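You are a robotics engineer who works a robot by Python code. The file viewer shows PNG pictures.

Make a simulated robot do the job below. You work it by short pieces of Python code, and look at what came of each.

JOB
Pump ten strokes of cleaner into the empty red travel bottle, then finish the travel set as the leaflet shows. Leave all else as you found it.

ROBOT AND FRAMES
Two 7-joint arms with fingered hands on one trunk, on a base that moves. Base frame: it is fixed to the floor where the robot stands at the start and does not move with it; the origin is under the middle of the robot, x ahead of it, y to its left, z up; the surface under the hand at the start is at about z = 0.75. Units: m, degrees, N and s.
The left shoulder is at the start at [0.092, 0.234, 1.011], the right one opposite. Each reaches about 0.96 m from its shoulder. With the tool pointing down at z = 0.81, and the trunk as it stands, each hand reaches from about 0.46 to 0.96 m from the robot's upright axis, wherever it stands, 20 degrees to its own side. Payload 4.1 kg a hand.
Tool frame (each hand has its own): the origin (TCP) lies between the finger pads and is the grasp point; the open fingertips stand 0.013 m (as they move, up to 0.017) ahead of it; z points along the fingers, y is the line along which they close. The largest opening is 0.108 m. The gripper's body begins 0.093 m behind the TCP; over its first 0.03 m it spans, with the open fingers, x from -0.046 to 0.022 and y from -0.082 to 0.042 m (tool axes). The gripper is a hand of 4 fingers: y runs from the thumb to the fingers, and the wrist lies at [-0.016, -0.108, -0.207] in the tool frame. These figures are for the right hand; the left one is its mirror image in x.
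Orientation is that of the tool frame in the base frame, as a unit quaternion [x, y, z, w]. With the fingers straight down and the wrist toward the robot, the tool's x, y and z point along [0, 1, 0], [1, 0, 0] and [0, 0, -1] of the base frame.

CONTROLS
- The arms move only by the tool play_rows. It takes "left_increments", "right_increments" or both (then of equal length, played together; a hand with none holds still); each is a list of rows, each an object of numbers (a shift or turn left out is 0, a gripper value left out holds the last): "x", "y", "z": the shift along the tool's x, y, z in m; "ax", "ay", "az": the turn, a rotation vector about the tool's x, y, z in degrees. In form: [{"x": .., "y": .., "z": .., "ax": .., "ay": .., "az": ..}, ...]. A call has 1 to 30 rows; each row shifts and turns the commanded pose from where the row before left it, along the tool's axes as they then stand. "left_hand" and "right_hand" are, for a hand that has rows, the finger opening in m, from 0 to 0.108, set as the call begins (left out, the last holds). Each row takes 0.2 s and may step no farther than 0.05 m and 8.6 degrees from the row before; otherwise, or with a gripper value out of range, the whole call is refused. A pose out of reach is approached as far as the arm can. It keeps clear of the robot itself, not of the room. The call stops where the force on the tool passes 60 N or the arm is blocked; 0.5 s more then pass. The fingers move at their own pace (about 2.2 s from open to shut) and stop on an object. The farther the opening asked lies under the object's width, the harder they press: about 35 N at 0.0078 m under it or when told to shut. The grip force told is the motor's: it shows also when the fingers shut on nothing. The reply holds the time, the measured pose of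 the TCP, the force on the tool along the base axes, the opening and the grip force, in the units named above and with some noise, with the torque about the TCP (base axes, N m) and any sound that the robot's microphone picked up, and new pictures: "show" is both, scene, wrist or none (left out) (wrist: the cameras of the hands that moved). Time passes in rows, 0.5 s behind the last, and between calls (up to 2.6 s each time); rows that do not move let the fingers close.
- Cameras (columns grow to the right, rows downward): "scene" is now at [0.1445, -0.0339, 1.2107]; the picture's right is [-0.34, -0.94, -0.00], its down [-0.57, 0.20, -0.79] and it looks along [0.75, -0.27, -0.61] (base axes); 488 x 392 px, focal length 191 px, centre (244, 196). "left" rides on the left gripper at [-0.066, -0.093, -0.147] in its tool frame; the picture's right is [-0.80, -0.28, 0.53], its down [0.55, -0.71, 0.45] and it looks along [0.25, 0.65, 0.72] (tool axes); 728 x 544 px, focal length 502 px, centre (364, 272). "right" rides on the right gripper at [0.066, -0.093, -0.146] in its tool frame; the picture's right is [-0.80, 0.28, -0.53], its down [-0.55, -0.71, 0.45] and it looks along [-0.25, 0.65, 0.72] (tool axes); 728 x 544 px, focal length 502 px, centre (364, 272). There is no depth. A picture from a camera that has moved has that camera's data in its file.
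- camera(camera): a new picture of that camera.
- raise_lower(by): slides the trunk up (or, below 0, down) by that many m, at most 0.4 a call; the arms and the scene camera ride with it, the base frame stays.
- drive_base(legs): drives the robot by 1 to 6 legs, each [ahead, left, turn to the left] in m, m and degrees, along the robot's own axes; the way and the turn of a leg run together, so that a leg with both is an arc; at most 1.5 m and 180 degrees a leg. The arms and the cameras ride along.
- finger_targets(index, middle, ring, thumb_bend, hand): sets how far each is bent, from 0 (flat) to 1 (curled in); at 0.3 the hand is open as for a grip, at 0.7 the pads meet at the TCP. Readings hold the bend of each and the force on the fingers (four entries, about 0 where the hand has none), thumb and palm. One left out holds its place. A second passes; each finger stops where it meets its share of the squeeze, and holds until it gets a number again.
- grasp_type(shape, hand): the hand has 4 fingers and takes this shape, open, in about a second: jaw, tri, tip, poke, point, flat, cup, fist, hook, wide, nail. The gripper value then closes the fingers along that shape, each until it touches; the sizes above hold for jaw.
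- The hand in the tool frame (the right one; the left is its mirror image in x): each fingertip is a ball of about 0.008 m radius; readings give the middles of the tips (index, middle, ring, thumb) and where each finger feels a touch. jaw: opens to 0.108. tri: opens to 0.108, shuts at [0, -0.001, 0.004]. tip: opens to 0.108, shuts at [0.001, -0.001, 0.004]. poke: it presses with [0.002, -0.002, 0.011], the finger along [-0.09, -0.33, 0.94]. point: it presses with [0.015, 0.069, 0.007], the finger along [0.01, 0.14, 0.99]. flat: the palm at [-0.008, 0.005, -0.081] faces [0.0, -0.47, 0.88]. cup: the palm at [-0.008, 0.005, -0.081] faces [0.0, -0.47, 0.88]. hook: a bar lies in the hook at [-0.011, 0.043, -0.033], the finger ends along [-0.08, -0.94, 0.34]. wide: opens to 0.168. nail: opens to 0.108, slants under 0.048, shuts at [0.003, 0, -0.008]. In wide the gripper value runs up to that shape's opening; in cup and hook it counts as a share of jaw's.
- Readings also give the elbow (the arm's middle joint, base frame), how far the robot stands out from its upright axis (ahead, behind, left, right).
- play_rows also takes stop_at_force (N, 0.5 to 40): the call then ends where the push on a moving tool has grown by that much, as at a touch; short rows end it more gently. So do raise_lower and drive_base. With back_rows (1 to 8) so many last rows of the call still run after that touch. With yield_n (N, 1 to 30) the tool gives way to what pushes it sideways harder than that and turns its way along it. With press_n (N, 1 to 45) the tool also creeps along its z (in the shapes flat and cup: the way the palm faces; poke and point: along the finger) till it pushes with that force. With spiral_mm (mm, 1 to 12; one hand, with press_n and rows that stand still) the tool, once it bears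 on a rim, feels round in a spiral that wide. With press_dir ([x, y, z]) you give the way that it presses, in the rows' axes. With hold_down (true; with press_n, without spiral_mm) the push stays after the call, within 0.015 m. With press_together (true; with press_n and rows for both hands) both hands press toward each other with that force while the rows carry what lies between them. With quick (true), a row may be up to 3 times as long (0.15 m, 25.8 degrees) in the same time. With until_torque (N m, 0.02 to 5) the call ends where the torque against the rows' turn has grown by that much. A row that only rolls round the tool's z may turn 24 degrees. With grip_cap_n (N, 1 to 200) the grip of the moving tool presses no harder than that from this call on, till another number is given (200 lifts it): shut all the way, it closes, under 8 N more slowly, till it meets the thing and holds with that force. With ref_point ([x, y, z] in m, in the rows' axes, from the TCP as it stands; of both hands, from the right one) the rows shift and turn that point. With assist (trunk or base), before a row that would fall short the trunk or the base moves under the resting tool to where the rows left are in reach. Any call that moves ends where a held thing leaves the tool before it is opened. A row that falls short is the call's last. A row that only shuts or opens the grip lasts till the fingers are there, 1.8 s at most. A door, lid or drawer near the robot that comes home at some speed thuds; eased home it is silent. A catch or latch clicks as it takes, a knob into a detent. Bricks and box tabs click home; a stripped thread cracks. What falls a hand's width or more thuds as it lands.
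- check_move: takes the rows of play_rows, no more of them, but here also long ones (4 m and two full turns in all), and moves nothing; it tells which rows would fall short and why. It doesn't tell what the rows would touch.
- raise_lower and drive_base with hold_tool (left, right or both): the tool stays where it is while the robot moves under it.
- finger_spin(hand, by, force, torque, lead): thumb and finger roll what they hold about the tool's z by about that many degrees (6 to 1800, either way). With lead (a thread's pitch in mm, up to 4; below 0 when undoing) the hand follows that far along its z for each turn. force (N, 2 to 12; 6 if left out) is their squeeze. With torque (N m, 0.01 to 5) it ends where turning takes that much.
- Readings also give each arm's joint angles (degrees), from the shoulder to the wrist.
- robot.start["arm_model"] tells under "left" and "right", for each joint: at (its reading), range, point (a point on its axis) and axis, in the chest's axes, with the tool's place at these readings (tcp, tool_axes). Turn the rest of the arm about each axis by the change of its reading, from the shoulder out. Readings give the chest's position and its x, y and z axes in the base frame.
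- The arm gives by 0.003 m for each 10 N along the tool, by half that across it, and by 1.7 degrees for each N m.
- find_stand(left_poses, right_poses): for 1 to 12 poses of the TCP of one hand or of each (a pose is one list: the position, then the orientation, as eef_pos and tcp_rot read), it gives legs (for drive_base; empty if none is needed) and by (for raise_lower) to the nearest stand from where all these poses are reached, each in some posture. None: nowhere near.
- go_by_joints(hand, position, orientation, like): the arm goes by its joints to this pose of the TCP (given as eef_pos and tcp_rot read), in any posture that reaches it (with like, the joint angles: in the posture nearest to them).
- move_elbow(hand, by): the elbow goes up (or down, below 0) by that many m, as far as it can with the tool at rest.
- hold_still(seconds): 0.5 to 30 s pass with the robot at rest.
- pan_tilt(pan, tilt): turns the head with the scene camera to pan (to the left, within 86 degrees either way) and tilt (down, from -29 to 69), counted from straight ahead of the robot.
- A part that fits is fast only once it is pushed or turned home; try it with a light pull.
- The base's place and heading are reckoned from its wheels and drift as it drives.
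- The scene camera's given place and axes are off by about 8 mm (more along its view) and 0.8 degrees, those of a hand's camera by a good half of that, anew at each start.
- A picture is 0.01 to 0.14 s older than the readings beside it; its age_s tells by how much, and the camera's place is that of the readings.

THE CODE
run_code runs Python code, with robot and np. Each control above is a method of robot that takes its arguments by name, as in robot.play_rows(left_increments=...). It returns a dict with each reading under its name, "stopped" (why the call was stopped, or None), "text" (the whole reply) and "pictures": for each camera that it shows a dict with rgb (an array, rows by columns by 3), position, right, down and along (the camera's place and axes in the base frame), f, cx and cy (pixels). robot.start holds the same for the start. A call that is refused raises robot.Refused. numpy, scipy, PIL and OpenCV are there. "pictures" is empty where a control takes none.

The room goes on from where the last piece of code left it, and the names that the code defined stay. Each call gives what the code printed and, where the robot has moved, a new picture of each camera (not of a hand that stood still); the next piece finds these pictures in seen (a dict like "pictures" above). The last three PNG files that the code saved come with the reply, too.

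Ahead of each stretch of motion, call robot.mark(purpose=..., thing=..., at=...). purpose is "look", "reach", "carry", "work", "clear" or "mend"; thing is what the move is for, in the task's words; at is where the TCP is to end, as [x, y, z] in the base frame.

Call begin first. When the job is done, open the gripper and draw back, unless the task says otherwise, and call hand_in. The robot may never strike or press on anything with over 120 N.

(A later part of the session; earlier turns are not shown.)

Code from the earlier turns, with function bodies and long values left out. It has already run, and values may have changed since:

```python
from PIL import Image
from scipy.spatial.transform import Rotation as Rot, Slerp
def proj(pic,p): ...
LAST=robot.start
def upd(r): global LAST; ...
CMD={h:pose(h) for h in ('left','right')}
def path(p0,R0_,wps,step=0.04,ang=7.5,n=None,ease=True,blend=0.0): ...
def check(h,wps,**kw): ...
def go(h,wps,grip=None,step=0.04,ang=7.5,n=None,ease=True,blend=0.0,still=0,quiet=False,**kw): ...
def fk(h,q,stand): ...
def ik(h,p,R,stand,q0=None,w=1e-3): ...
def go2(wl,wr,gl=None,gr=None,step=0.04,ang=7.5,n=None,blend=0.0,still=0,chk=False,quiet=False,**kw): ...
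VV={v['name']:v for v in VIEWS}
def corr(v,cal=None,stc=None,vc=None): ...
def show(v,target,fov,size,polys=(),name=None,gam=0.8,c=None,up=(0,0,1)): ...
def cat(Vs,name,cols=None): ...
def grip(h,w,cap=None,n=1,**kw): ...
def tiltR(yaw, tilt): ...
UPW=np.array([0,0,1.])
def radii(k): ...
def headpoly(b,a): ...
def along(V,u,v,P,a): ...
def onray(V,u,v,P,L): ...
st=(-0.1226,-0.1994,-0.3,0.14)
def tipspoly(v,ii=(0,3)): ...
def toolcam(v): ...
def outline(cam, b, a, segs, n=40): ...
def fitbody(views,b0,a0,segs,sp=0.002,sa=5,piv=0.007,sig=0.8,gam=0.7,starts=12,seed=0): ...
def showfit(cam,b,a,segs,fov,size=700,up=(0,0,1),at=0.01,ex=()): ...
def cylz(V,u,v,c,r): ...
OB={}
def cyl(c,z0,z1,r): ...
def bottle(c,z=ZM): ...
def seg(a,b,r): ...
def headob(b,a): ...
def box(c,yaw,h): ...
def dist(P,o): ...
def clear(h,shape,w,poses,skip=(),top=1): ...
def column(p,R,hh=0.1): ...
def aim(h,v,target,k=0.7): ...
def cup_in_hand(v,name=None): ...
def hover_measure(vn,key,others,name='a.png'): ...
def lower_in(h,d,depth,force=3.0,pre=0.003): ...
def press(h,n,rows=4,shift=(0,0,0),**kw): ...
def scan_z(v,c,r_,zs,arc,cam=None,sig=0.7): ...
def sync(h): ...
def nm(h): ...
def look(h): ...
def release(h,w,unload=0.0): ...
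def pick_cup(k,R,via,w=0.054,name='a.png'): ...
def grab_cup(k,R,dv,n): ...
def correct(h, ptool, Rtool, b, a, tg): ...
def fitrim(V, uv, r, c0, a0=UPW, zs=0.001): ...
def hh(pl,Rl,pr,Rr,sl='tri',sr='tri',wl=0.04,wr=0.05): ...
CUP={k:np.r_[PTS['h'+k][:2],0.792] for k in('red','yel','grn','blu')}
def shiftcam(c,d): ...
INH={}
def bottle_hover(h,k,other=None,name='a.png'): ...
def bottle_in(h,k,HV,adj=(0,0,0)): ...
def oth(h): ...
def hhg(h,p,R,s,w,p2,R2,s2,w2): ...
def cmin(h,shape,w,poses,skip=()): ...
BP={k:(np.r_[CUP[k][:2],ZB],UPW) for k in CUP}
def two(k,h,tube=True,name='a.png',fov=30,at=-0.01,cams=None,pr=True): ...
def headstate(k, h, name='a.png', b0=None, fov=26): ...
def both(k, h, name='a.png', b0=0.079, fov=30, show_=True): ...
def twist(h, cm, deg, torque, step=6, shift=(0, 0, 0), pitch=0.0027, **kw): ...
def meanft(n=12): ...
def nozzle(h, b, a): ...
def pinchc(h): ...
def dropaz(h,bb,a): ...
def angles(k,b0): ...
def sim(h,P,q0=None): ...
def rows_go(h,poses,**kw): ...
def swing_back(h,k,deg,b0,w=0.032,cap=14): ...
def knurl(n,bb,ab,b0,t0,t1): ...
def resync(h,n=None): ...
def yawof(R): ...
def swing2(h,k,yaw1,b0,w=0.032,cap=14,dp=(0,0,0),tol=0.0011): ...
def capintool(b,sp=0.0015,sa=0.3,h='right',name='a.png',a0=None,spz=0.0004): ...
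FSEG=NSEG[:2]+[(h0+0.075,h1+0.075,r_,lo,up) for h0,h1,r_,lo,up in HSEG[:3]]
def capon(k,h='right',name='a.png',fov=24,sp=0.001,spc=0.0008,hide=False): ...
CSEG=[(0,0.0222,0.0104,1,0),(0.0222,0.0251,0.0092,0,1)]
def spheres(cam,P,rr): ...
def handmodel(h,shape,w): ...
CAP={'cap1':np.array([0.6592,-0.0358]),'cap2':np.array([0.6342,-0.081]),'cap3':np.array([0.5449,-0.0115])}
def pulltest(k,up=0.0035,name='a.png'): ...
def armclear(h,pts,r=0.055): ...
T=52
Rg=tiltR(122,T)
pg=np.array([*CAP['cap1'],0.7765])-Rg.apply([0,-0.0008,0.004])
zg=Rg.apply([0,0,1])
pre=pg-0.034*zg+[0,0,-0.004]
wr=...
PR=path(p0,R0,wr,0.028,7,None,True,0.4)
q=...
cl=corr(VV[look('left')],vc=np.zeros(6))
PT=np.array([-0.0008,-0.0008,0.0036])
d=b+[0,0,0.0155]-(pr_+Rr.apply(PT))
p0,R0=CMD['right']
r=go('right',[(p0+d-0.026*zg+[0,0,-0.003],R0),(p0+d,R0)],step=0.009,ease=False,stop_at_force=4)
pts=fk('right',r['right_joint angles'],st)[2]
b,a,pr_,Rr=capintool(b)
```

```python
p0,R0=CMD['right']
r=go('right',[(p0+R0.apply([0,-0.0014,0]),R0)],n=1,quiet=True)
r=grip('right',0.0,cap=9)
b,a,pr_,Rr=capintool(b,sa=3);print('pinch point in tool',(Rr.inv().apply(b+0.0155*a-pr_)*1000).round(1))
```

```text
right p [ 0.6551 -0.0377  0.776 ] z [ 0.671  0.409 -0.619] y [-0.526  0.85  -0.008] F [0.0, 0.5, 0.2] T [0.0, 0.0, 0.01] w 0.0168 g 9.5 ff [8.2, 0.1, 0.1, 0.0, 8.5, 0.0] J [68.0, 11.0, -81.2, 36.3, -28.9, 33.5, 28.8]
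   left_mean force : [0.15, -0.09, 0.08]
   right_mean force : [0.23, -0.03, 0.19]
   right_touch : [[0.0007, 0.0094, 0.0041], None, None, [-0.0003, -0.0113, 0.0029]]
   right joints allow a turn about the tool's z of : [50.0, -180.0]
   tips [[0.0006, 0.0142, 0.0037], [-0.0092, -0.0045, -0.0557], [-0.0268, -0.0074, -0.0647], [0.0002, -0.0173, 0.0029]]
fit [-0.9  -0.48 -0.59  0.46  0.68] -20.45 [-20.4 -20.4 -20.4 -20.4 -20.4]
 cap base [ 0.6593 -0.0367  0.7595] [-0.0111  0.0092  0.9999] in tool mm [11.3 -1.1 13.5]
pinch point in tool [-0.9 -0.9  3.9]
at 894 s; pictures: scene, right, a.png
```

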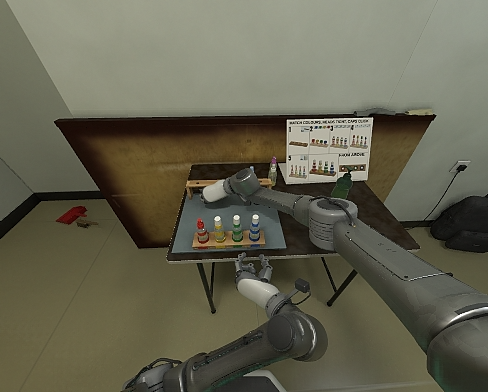

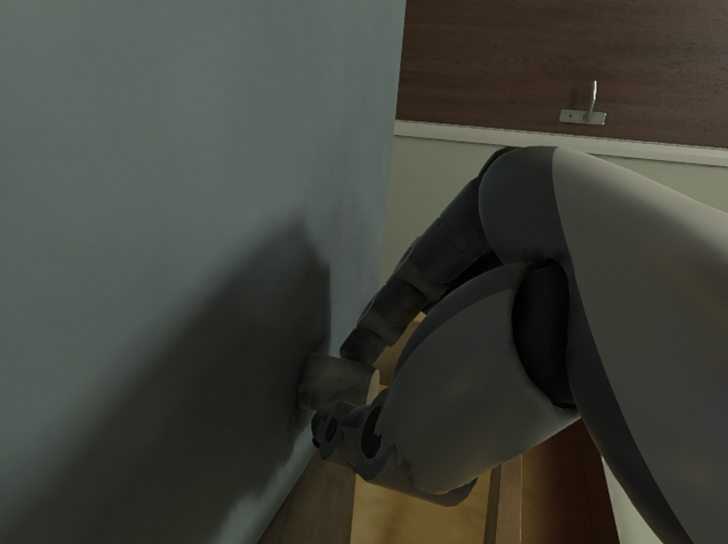

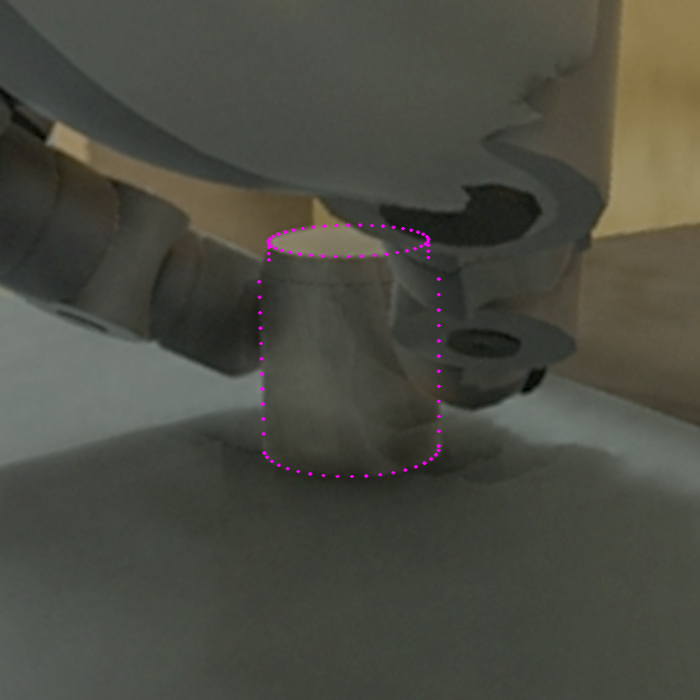

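```python
k='red';bb,ab=BP[k];top=np.array([*(bb+0.07*ab)[:2],0.879])+[0.0012,0.0005,0]
OB.pop('cap1',None)
p0,R0=CMD['right']
Rn=Rot.from_euler('z',82-122,degrees=True)*R0;pn=top+[0,0,0.008]-Rn.apply(INH['right'][0])
Rm=Rot.from_euler('z',-22,degrees=True)*R0
wr=[(p0-0.008*zg+[0,0,0.002],R0),(p0-0.04*zg,R0),(np.array([0.595,-0.058,0.895]),Rot.from_euler('z',-6,degrees=True)*R0),(np.array([0.54,-0.058,0.925]),Rm),(pn+[0.03,0,0.016],Rn),(pn+[0.003,0,0.006],Rn),(pn,Rn)]
PR=path(p0,R0,wr,0.025,6,None,True,0.35);PF=path(p0,R0,wr,0.025,6,50,True,0.35)
print(len(PR),clear('right','tip',0.017,PF,top=6),min(hh(*CMD['left'],*b_,'tip','tip',0.04,0.02) for b_ in PF))
q=np.array(LAST['right_joint angles'],float);mn=[]
for p_,R_ in PR:
    q,e1,e2,mg,pts=ik('right',p_,R_,st,q);mn.append(armclear('right',pts)[0][0])
print(mn)
rr=check('right',wr+[(pn-[0,0,0.03],Rn)],step=0.025,ang=6,blend=0.35)
```

```text
14 8.2:mat/index 11.7:rack/ring 15.4:Hred/index 18.2:table/index 27.3:Hyel/thumb 32.1:Hblu/cam (np.float64(60.7), 'palm', 'cam')
[30, 37, 47, 61, 79, 97, 107, 109, 99, 99, 105, 113, 123, 126]
16 every row is in reach
right fingertips at the last pose, as now bent (base frame): [[0.432, -0.043, 0.871], [0.386, -0.055, 0.917], [0.39, -0.058, 0.937], [0.427, -0.074, 0.872]]
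at 894 s; pictures: scene
```

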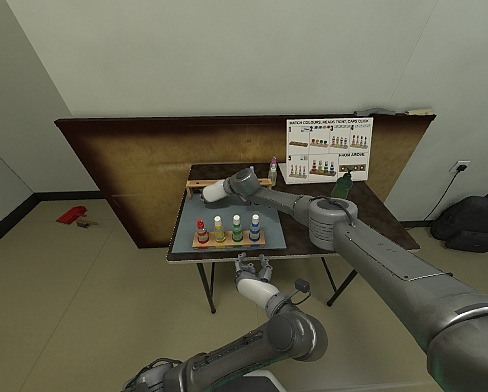

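```python
robot.mark(purpose='carry',thing='white cap',at=[float(x) for x in pn])
r=go('right',wr,step=0.021,ang=5,blend=0.35,still=1)
CV=capon(k,spc=0.0012,sp=0.0014)
```

```text
right p [ 0.4255 -0.0574  0.9039] z [ 0.777 -0.109 -0.62 ] y [ 0.136  0.991 -0.003] F [0.0, -0.2, 0.3] T [0.03, 0.02, 0.01] w 0.017 g 8.4 ff [8.1, 0.0, 0.0, 0.1, 8.2, 0.0] J [120.6, 14.1, -131.2, 119.8, 5.1, -58.4, 87.2]
   right_touch : [[0.0009, 0.0106, 0.0043], None, None, [0.0006, -0.0107, 0.0031]]
   right joints allow a turn about the tool's z of : [70.0, -30.0]
   err mm [-1.2 -0.3 -0.3] deg [-0.11  0.32  0.16]
fit [ 0.64  0.58  0.33  0.21 -0.11] -54.92 [-54.9 -54.9 -54.9 -54.9 -54.9]
fit [-1.17 -0.03  0.04  1.   -1.24] -43.46 [-43.5 -43.5 -43.5 -43.5 -43.5]
 top [ 0.4294 -0.0588  0.8795] [-0.0064 -0.0058  1.    ] 
 cap [ 0.4276 -0.0593  0.887 ] [0.0223 0.0258 0.9994] cap base over the collar mm 27.0 axis-cap mm [1.7 0.5 0. ] in tool [12.1 -1.5 12.4]
at 898 s; pictures: scene, right, a.png
```

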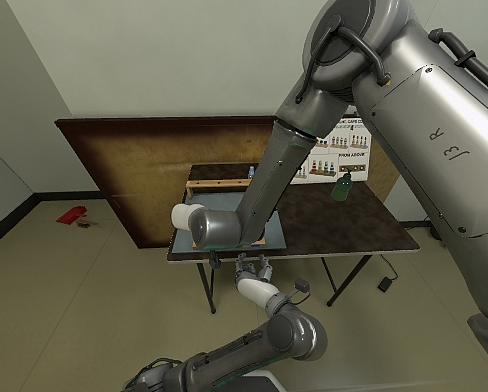

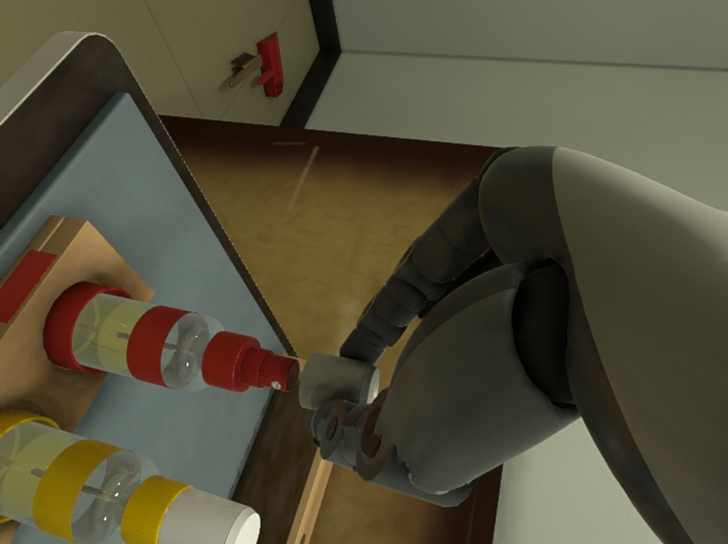

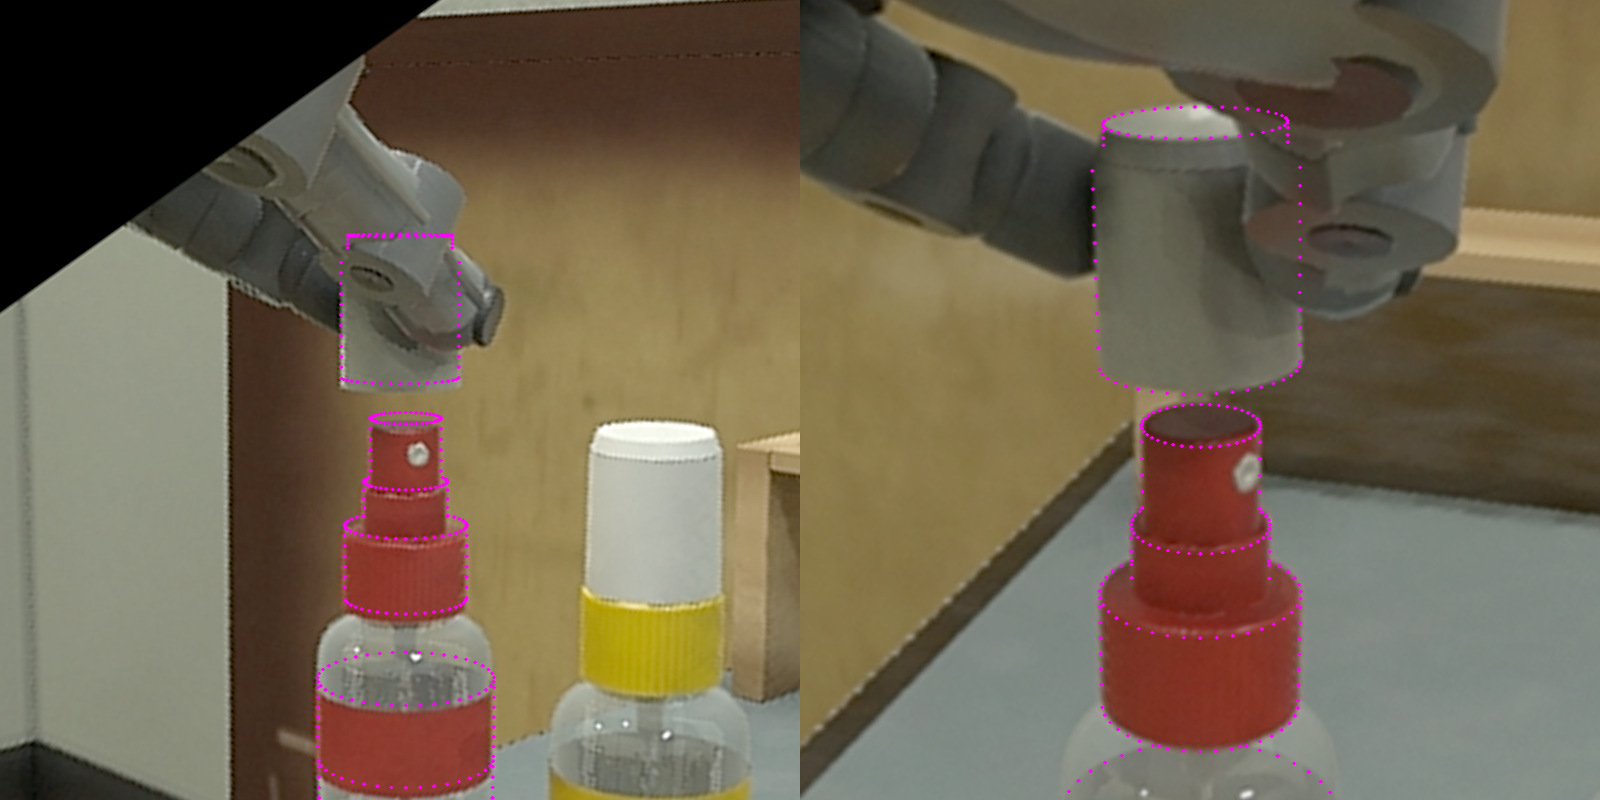

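```python
p,R,b,a,bb,ab,off=CV
p0,R0=CMD['right']
r=go('right',[(p0+[0.0019,0.0006,-0.005],R0)],n=2,ease=False,still=1)
CV=capon(k,spc=0.0008,fov=18)
```

```text
right p [ 0.429  -0.0562  0.8977] z [ 0.782 -0.108 -0.614] y [ 0.135  0.991 -0.003] F [0.1, 0.4, 0.3] T [0.01, 0.03, 0.01] w 0.017 g 8.9 ff [8.2, 0.0, 0.0, 0.0, 8.2, 0.0] J [119.9, 13.5, -131.3, 119.0, 4.9, -58.7, 87.0]
   right_touch : [[0.0015, 0.0096, 0.0046], None, None, [0.0005, -0.0107, 0.003]]
   right joints allow a turn about the tool's z of : [70.0, -30.0]
   err mm [ 0.4  0.3 -1.5] deg [-0.19 -0.09  0.25]
fit [ 0.03 -0.56 -0.94  0.07  0.35] -56.12 [-56.1 -56.1 -56.1 -56.1 -56.1]
fit [-0.88 -0.29  0.19  0.23 -0.31] -46.9 [-46.9 -46.9 -46.9 -46.9 -46.9]
 top [ 0.4293 -0.0593  0.8786] [-0.0123 -0.0039  0.9999] 
 cap [ 0.4301 -0.0585  0.8814] [0.0211 0.0304 0.9993] cap base over the collar mm 22.3 axis-cap mm [-0.8 -0.9 -0. ] in tool [12.5 -1.9 11.6]
at 899 s; pictures: scene, right, a.png
```

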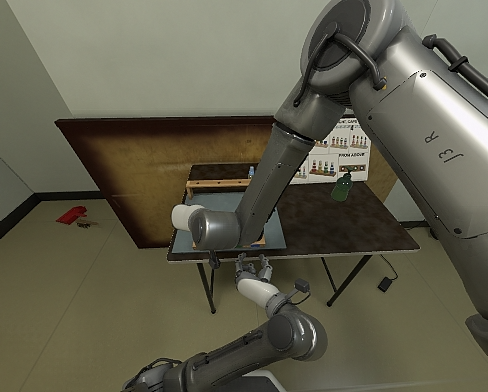

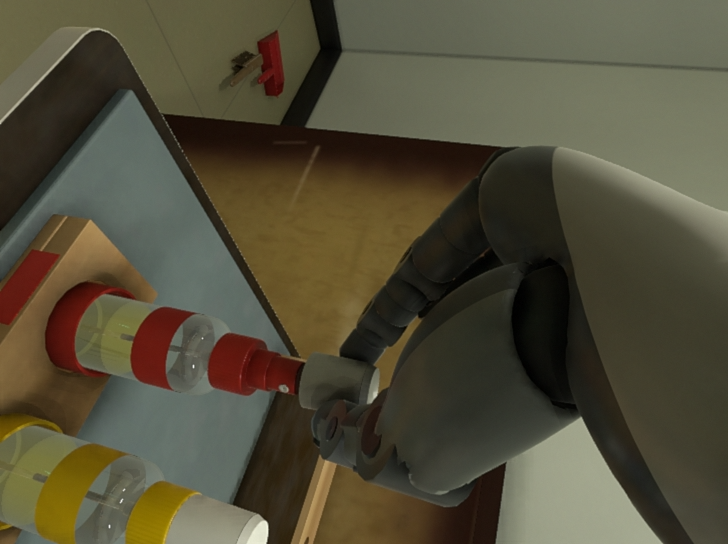

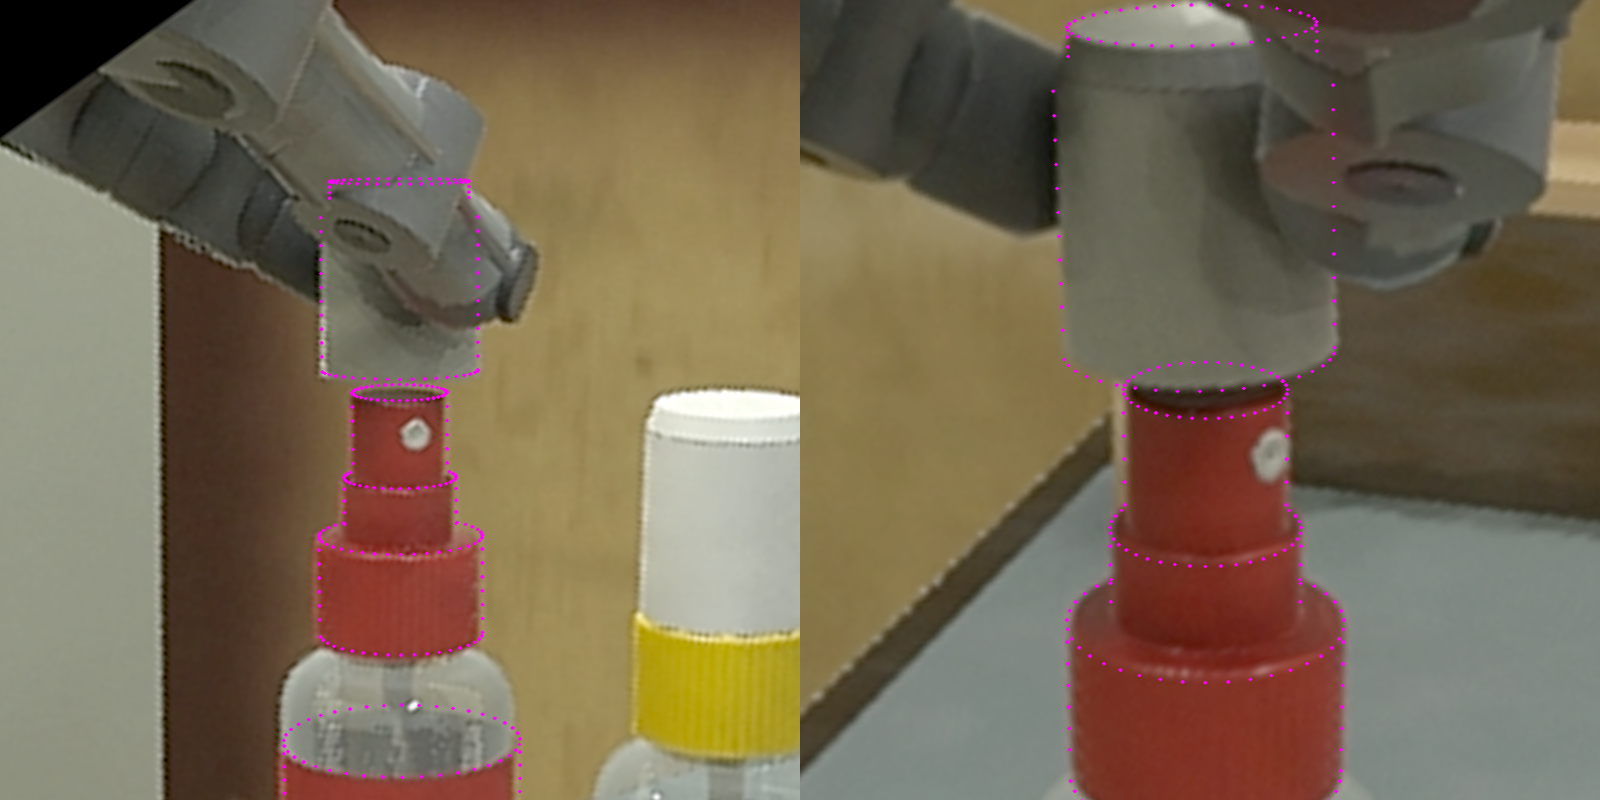

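```python
p0,R0=CMD['right'];pn=p0+[-0.0005,-0.0007,0]
robot.mark(purpose='work',thing='white cap',at=[float(x) for x in pn-[0,0,0.022]])
r=go('right',[(pn-[0,0,0.002],R0),(pn-[0,0,0.026],R0)],step=0.004,ease=False,stop_at_force=3.5,grip=0.0,grip_cap_n=12)
CV=capon(k,hide=True,fov=20)
```

```text
STOPPED: stopped in row 7 (right hand): the force on the tool changed by as much as was asked; the commanded pose now lies on the row's line, as far along as the tool got
right p [ 0.4283 -0.0572  0.8766] z [ 0.783 -0.106 -0.613] y [ 0.134  0.991 -0.001] F [-0.5, 0.0, 1.9] T [0.05, 0.01, -0.01] w 0.016 g 11.8 ff [10.6, 0.0, 0.0, 0.0, 10.4, 0.0] J [115.1, 13.3, -130.7, 117.6, 3.5, -60.9, 84.3]
   right_touch : [[0.0007, 0.0094, 0.0045], None, None, [0.0001, -0.0106, 0.0022]]
   right joints allow a turn about the tool's z of : [70.0, -40.0]
   heard : snap
   stopped in row 7 (right hand) : the force on the tool changed by as much as was asked; the commanded pose now lies on the row's line, as far along as the tool got
   err mm [ 0.2 -0.   3.4] deg [-0.09 -0.2   0.31]
fit [ 0.09 -0.69 -0.2   0.24 -1.59] -50.58 [-50.6 -50.6 -50.6 -50.6 -50.6]
fit [ 0.27  0.13  0.17 -0.61 -1.24] -43.97 [-44. -44. -44. -44. -44.]
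 top [ 0.4301 -0.06    0.8783] [ 0.0159 -0.0026  0.9999] 
 cap [ 0.4299 -0.0598  0.8612] [0.04   0.0163 0.9991] cap base over the collar mm 2.4 axis-cap mm [-0.  -0.1  0. ] in tool [12.4 -1.6 11.4]
at 901 s; pictures: scene, right, a.png
```

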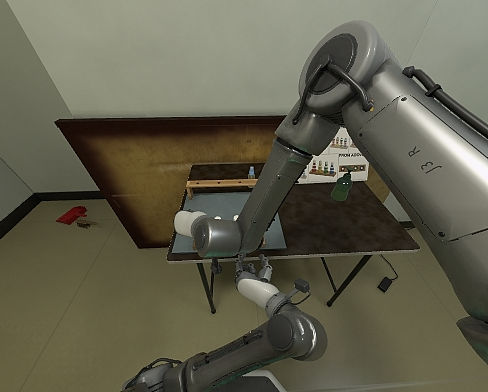

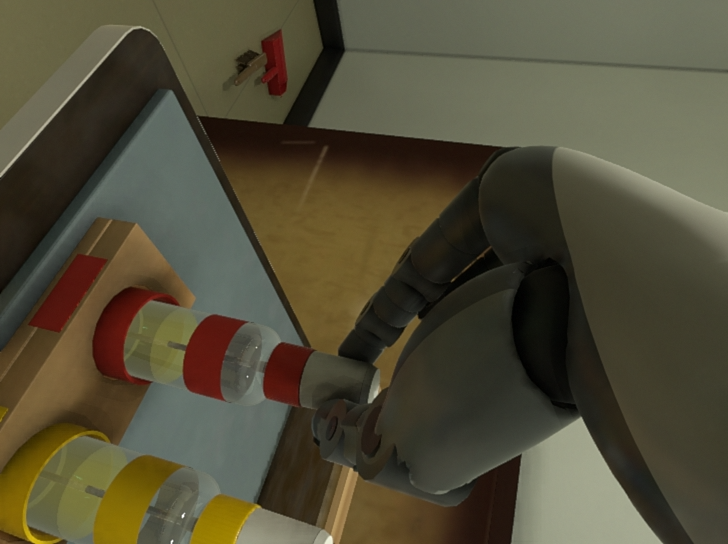

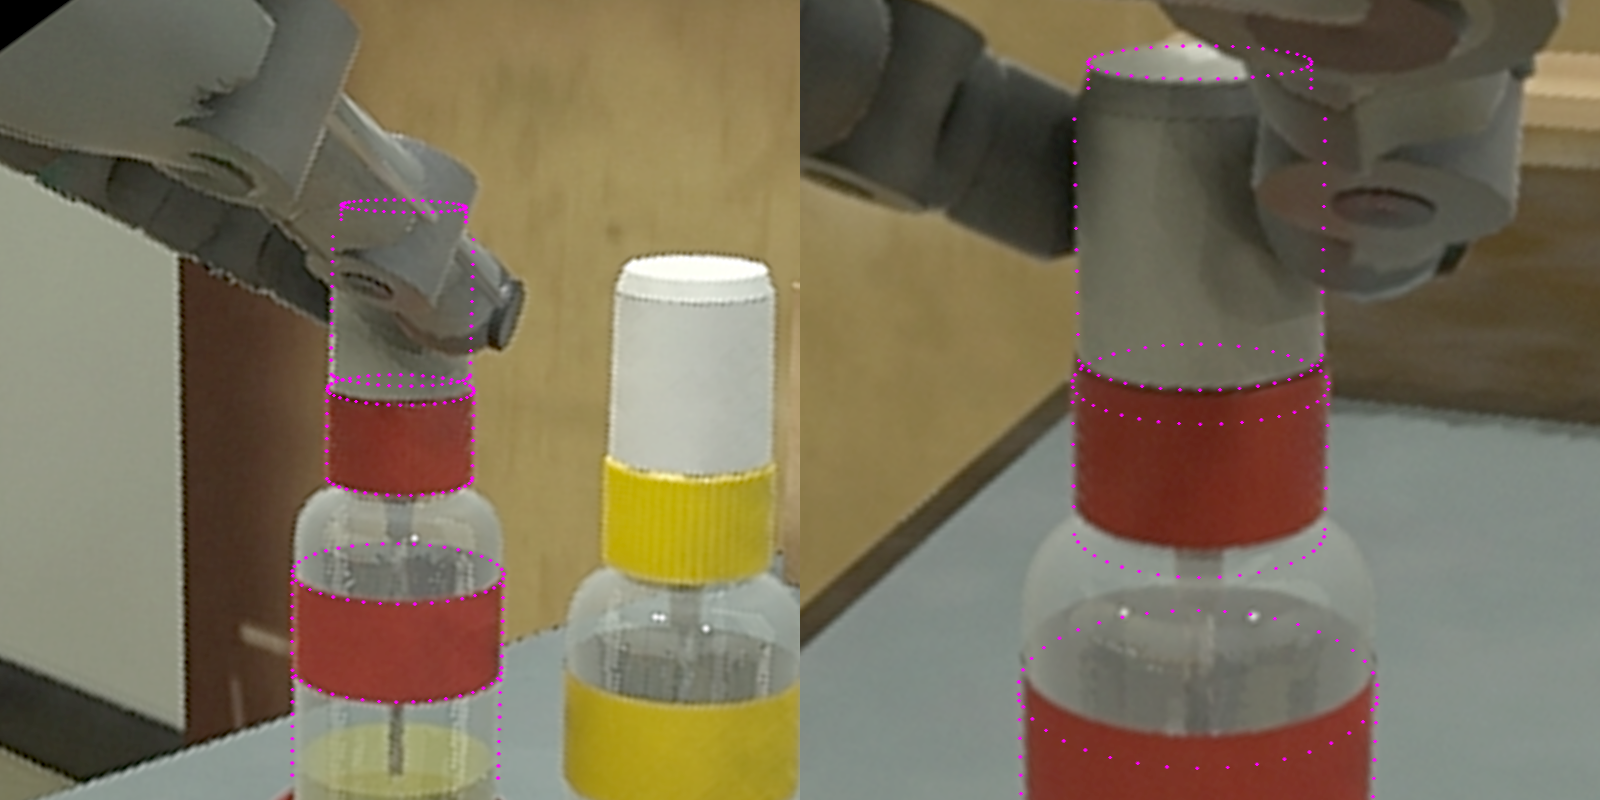

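```python
rise=pulltest(k,up=0.003)
```

```text
fit [-0.   -0.    0.01 -0.06 -0.06] -33.76 [-33.8 -33.8 -33.8 -33.8 -33.8]
[0.06, 0.38, 0.16] None
fit [-0.13  0.06 -0.64  0.1   0.06] -33.3 [-33.3 -33.3 -33.3 -33.3 -33.3]
bottle rose mm 1.4
at 902 s; pictures: scene, a.png
```

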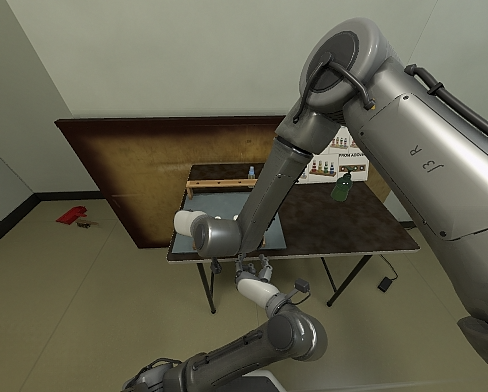

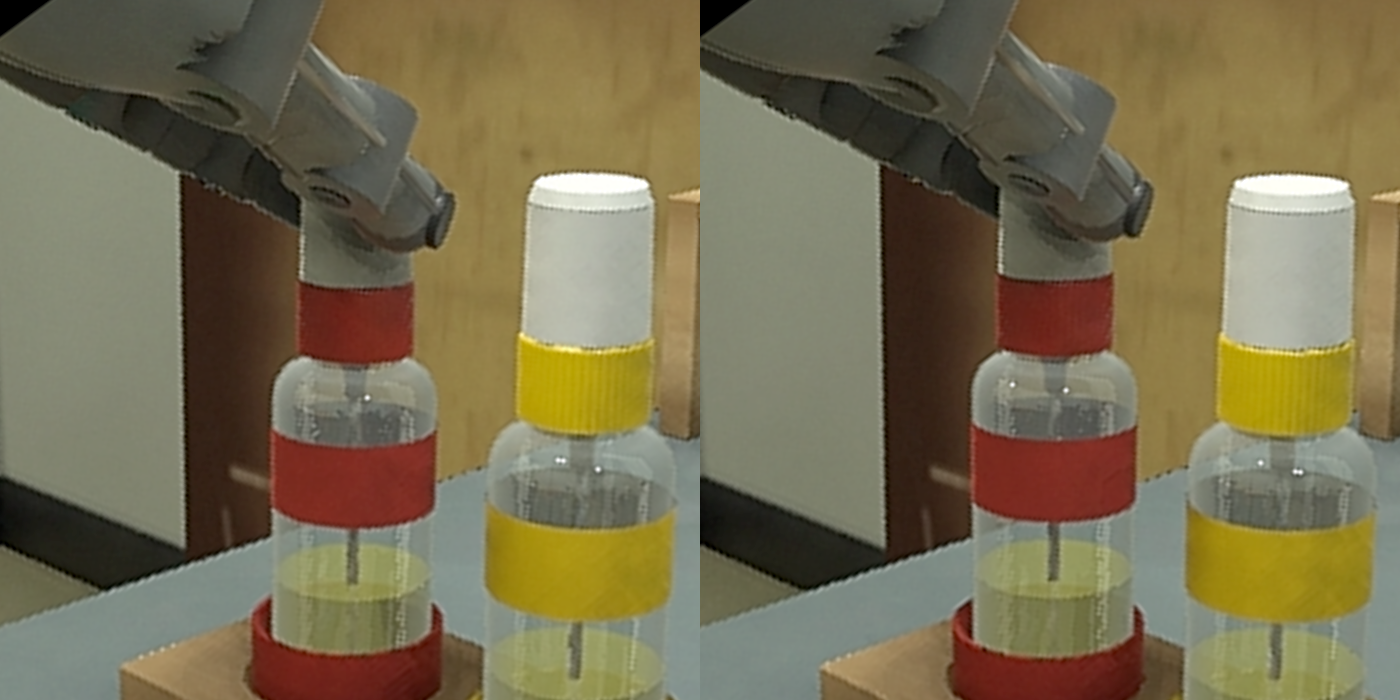

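```python
p0,R0=CMD['right'];pE=np.array([0.39,-0.30,1.03]);RE=tiltR(80,30)
robot.mark(purpose='clear',thing='red bottle',at=[float(x) for x in pE])
r=go('right',[(p0-[0,0,0.0021],R0)],n=2,ease=False,quiet=True)
r=upd(robot.play_rows(right_increments=[dict(x=0.)]*2,right_hand=0.032))
p0,R0=CMD['right']
r=go('right',[(p0+[-0.008,0,0.05],R0)],n=3,quiet=True)
p0,R0=CMD['right'];pl,Rl=CMD['left']
wr=[(p0+[-0.01,-0.03,0.06],R0),(pE,RE)];wl=[(pl+[-0.03,0.004,0.005],Rl)]
PR=path(p0,R0,wr,0.03,6,11,True,0.5);PL=path(pl,Rl,wl,0.03,6,11,True,0.5)
print(clear('right','tip',0.08,PR,top=2),min(hh(*a_,*b_,'tip','tip',0.08,0.08) for a_,b_ in zip(PL,PR)))
rr=go2(wl,wr,n=11,blend=0.5,chk=True)
if 'every row' in rr['text']:
    r=go2(wl,wr,gl=0.08,gr=0.08,n=11,blend=0.5,still=1)
```

```text
44.3:Hyel/thumb 57.9:Hred/index (np.float64(83.9), 'palm', 'cam')
11 every row is in reach
left fingertips at the last pose, as now bent (base frame): [[0.309, -0.196, 0.829], [0.252, -0.222, 0.839], [0.237, -0.224, 0.825], [0.304, -0.249, 0.827]]
right fingertips at the last pose, as now bent (base frame): [[0.396, -0.276, 1.027], [0.372, -0.3, 1.081], [0.382, -0.306, 1.097], [0.388, -0.324, 1.03]]
left p [ 0.3033 -0.2224  0.8321] z [ 0.936 -0.069 -0.344] y [ 0.073  0.997 -0.   ] F [0.6, -0.2, -1.0] T [-0.02, 0.02, 0.02] w 0.0828 g 0.1 ff [0.1, 0.1, 0.0, 0.0, 0.0, 0.0] J [7.9, -2.4, -68.3, 123.8, 98.4, 115.4, -47.8]
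right p [ 0.3908 -0.2989  1.0312] z [ 0.491 -0.09  -0.867] y [ 0.176  0.984 -0.002] F [0.3, -0.7, -0.4] T [-0.01, -0.02, 0.0] w 0.0838 g 0.1 ff [0.0, 0.1, 0.0, 0.0, 0.0, 0.1] J [136.4, 65.1, -145.1, 139.4, 6.9, -16.9, 71.4]
   left joints allow a turn about the tool's z of : [150.0, -10.0]
   right joints allow a turn about the tool's z of : [20.0, -10.0]
   left err mm [-1.6  0.6  1.6] deg [ 0.01  0.14 -0.2 ]
   right err mm [0.8 1.1 1.2] deg [-0.13  0.1  -0.14]
at 909 s; pictures: scene, right, left
```

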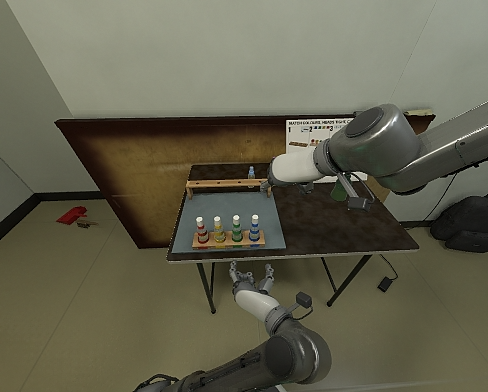

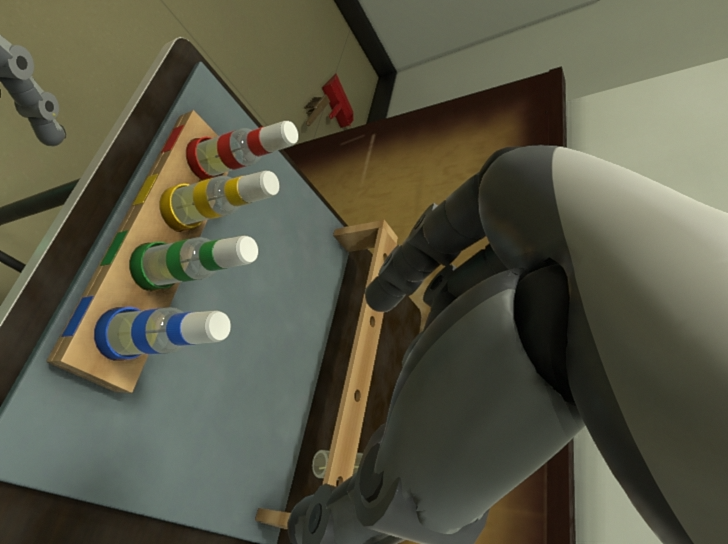

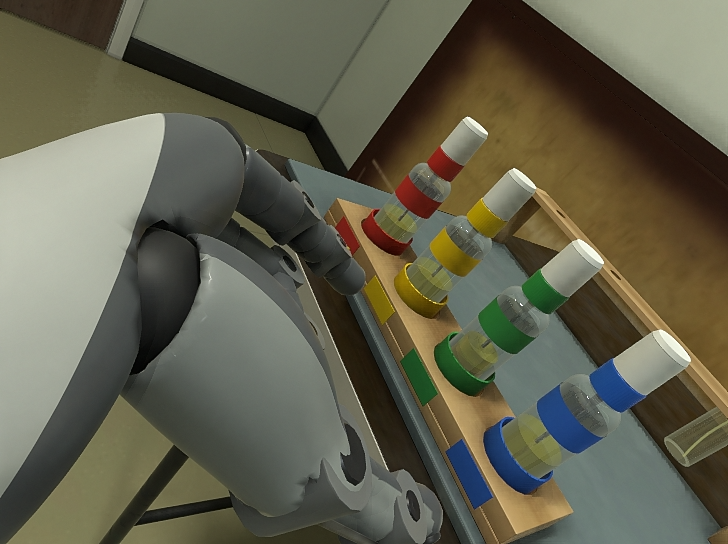

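```python
cl=corr(VV[look('left')],vc=np.zeros(6));cr=corr(VV[look('right')],vc=np.zeros(6))
ALL=FSEG[:3]+[(h0+0.0888,h1+0.0888,r_,lo,u) for h0,h1,r_,lo,u in CSEG]
for k_ in('red','yel','grn','blu'):
    bb,ab=fitbody([cl,cr],BP[k_][0]*[1,1,0]+[0,0,0.7712],UPW,ALL,sp=[0.0015,0.0015,0.0015],sa=2,piv=0.06)
    c_,_=fitbody([cl],np.array([*CUP[k_][:2],0.779]),UPW,[(0,0.013,0.0205,0,1)],sp=[0.001,0.001,0.001],sa=0.5)
    print(k_,'foot',bb,'lean deg',round(np.degrees(np.arccos(ab[2])),1),'cup rim z',round(c_[2]+0.013,4))
V1=show(None,np.array([0.435,-0.16,0.83]),42,1000,c=cl,gam=0.7);V2=show(None,np.array([0.435,-0.16,0.83]),42,1000,c=cr,gam=0.7)
cat([V1,V2],'a.png')
s0=robot.start['pictures']['scene']['rgb'];s1=robot.camera(camera='scene')['pictures']['scene']['rgb']
Image.fromarray(np.hstack([s0,s1])).resize((1952,784),Image.LANCZOS).save('b.png')
# best stored view of the leaflet
best_=None
for n,v in VV.items():
    if v['cam']=='scene':continue
    c=corr(v,vc=np.zeros(6));P=np.array([[0.82,-0.47,0.80]]);z=(P[0]-c['position'])@c['along']
    if z>0.1:
        q=proj(c,P)[0]
        if 120<q[0]<600 and 80<q[1]<200 and (best_ is None or z<best_[0]):best_=(z,n)
print(best_)
if best_:cat([show(None,np.array([0.83,-0.47,0.83]),50,1100,c=corr(VV[best_[1]],vc=np.zeros(6)))],'c.png')
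```

```text
fit [ 0.62 -0.24  0.45 -0.27  0.  ] -79.34 [-79.3 -79.3 -79.3 -79.3 -79.3]
fit [-0.86  1.74  0.14  0.29 -0.3 ] -26.53 [-26.5 -26.5 -26.5 -26.2 -26.2]
red foot [ 0.4291 -0.0596  0.7716] lean deg 0.3 cup rim z 0.7921
fit [-0.45  0.2   0.62 -0.33  0.54] -71.91 [-71.9 -71.9 -71.9 -71.9 -71.9]
fit [-0.26  1.43  0.42  0.48 -0.04] -26.07 [-26.1 -26.1 -26.1 -26.1 -26.1]
yel foot [ 0.432  -0.1158  0.7718] lean deg 0.6 cup rim z 0.7924
fit [ 1.15  0.26  0.45 -0.    0.09] -77.45 [-77.4 -77.4 -77.4 -77.4 -77.4]
fit [ 0.64  0.56  1.34  0.06 -0.05] -23.65 [-23.6 -23.6 -23.6 -23.6 -23.6]
grn foot [ 0.4368 -0.1764  0.7717] lean deg 0.1 cup rim z 0.7933
fit [0.32 0.65 0.61 0.02 0.08] -77.54 [-77.5 -77.5 -77.5 -77.5 -77.5]
fit [ 0.78  0.74  0.81  0.5  -0.15] -23.69 [-23.7 -23.7 -23.7 -23.7 -23.7]
blu foot [ 0.4395 -0.2374  0.7718] lean deg 0.1 cup rim z 0.7928
(np.float64(0.5322354215726575), 'R284')
at 909 s; pictures: a.png, b.png, c.png
```

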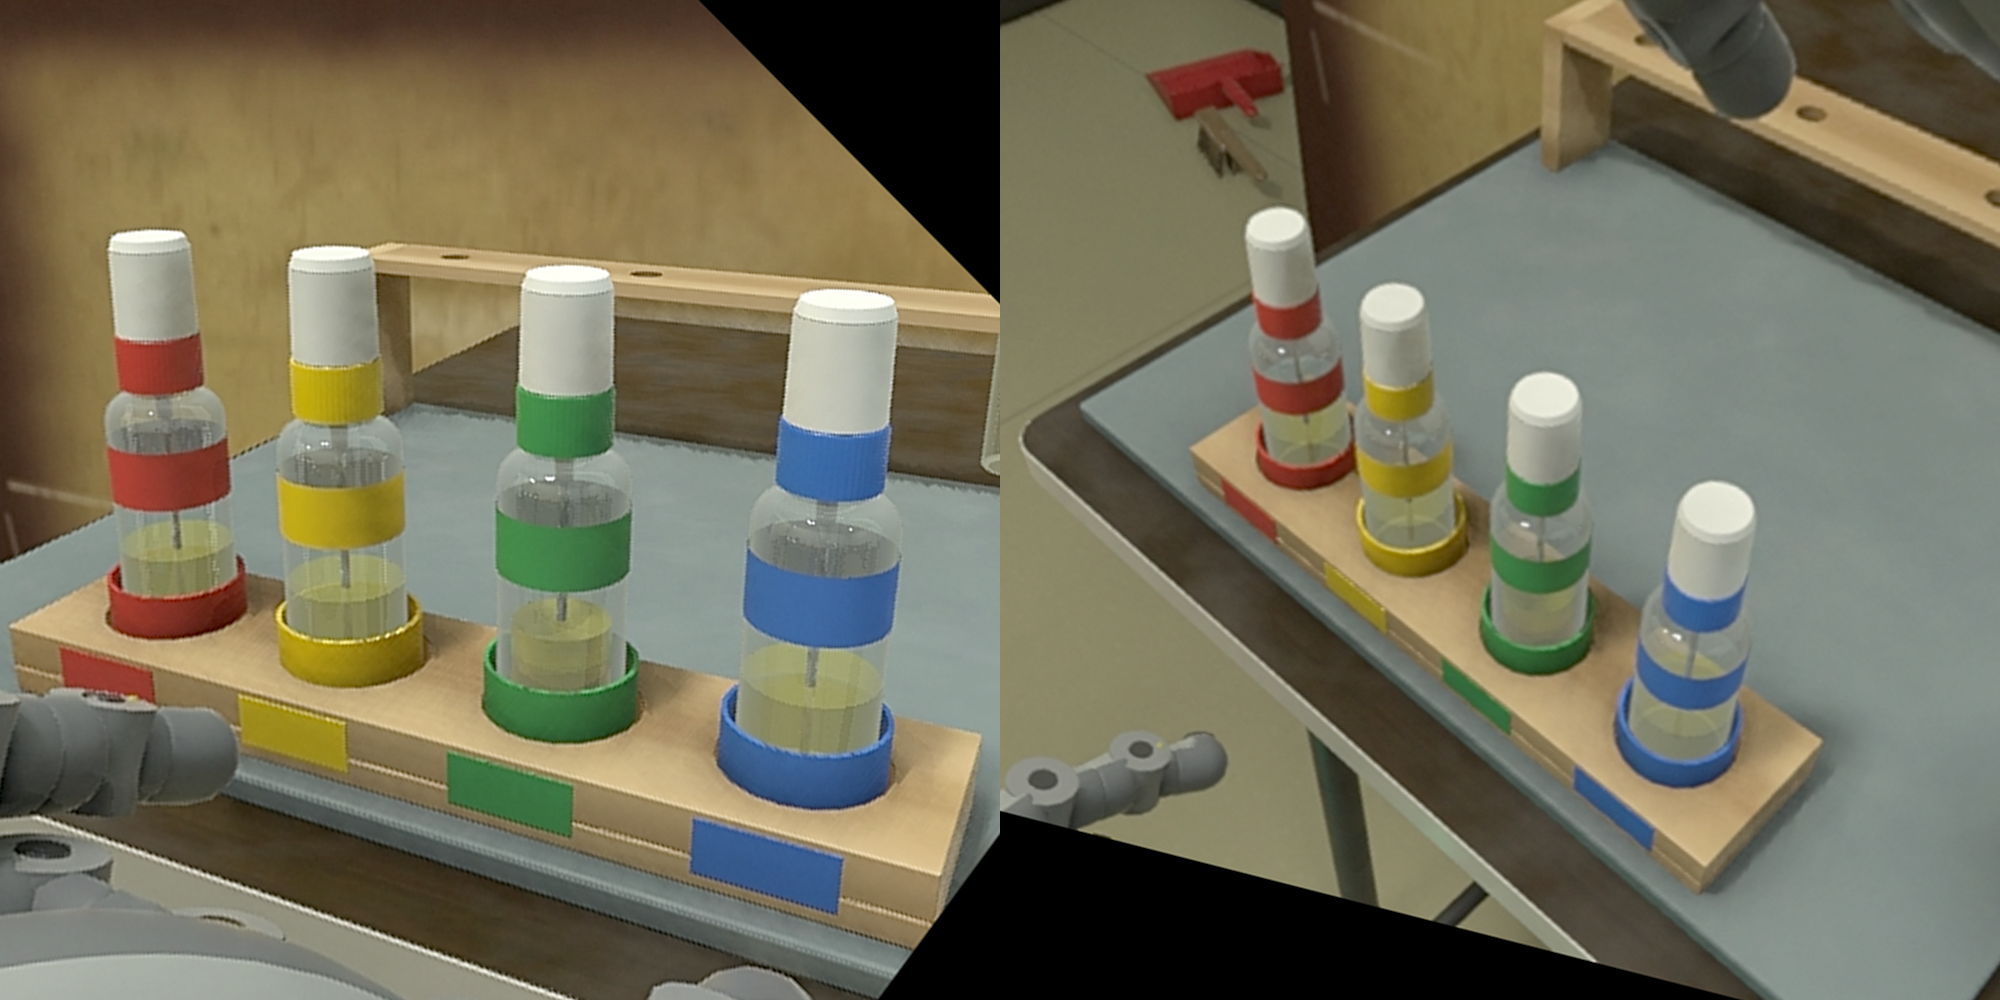

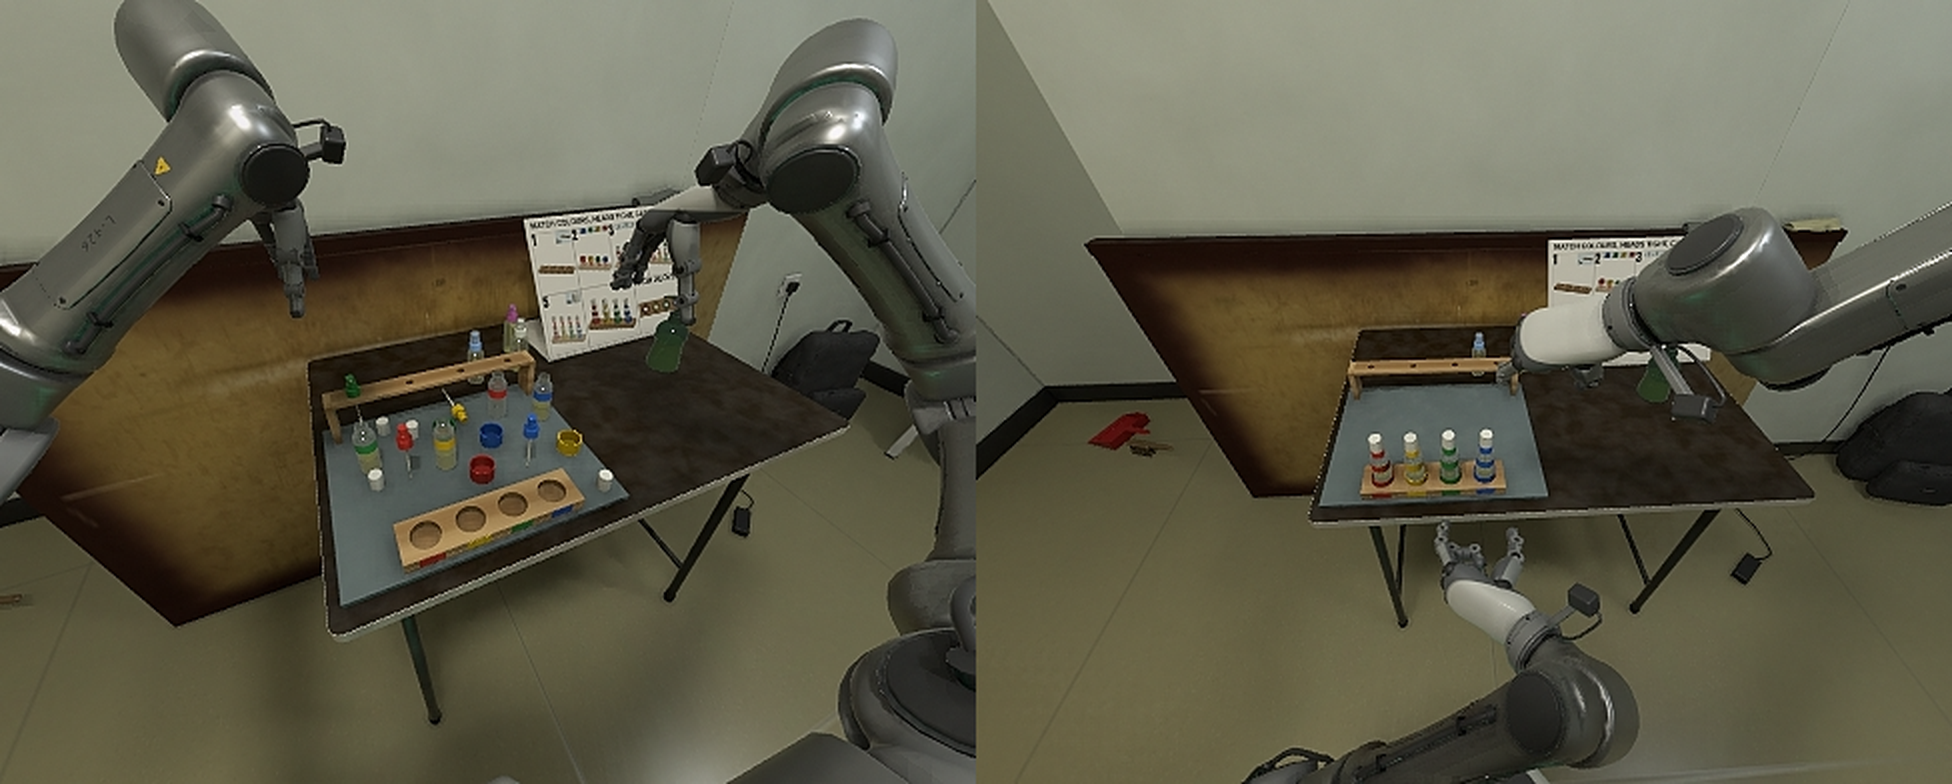

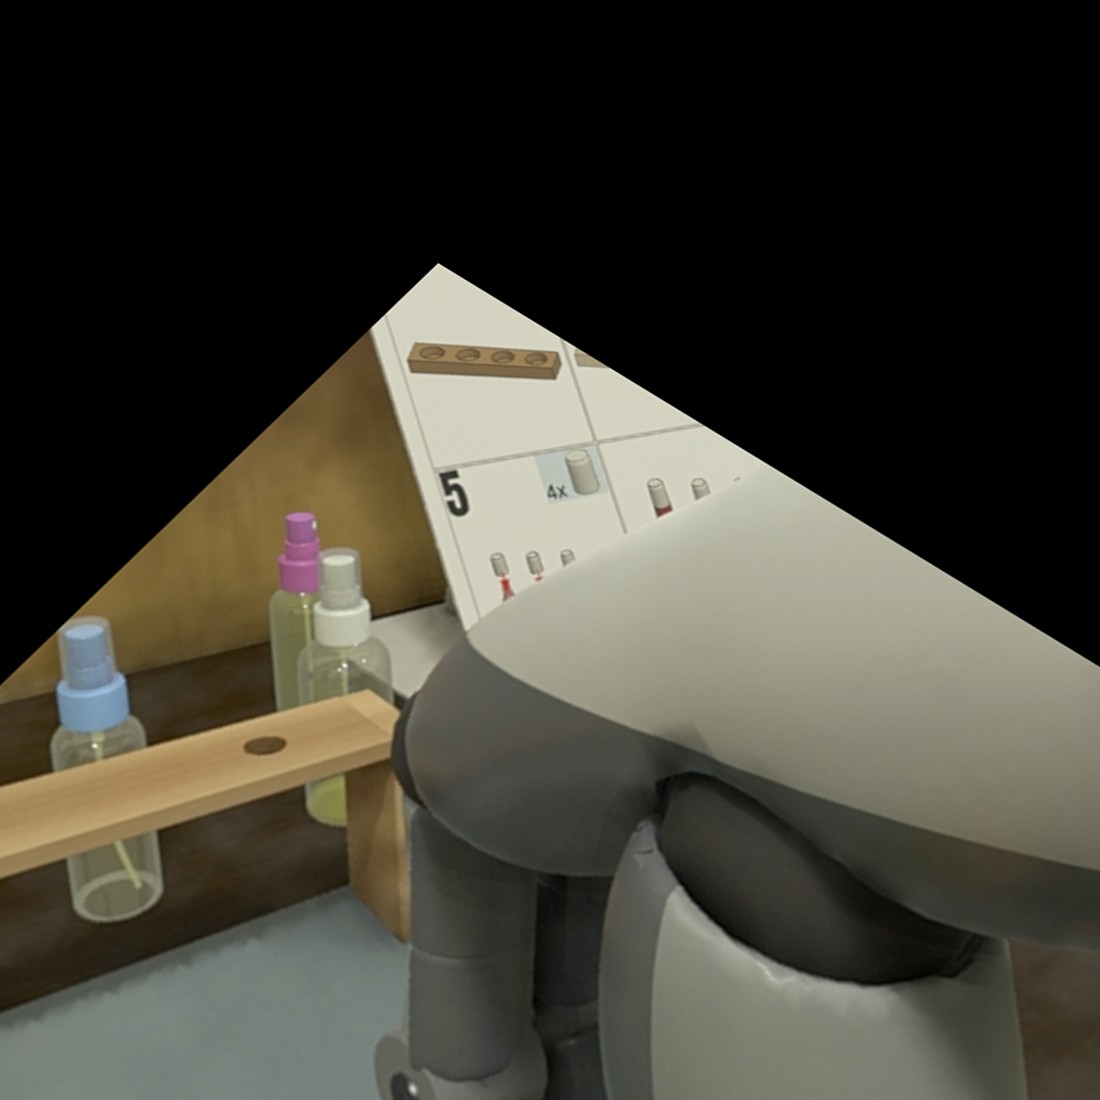

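Request:
hand_in()

```text
Handed in.
```

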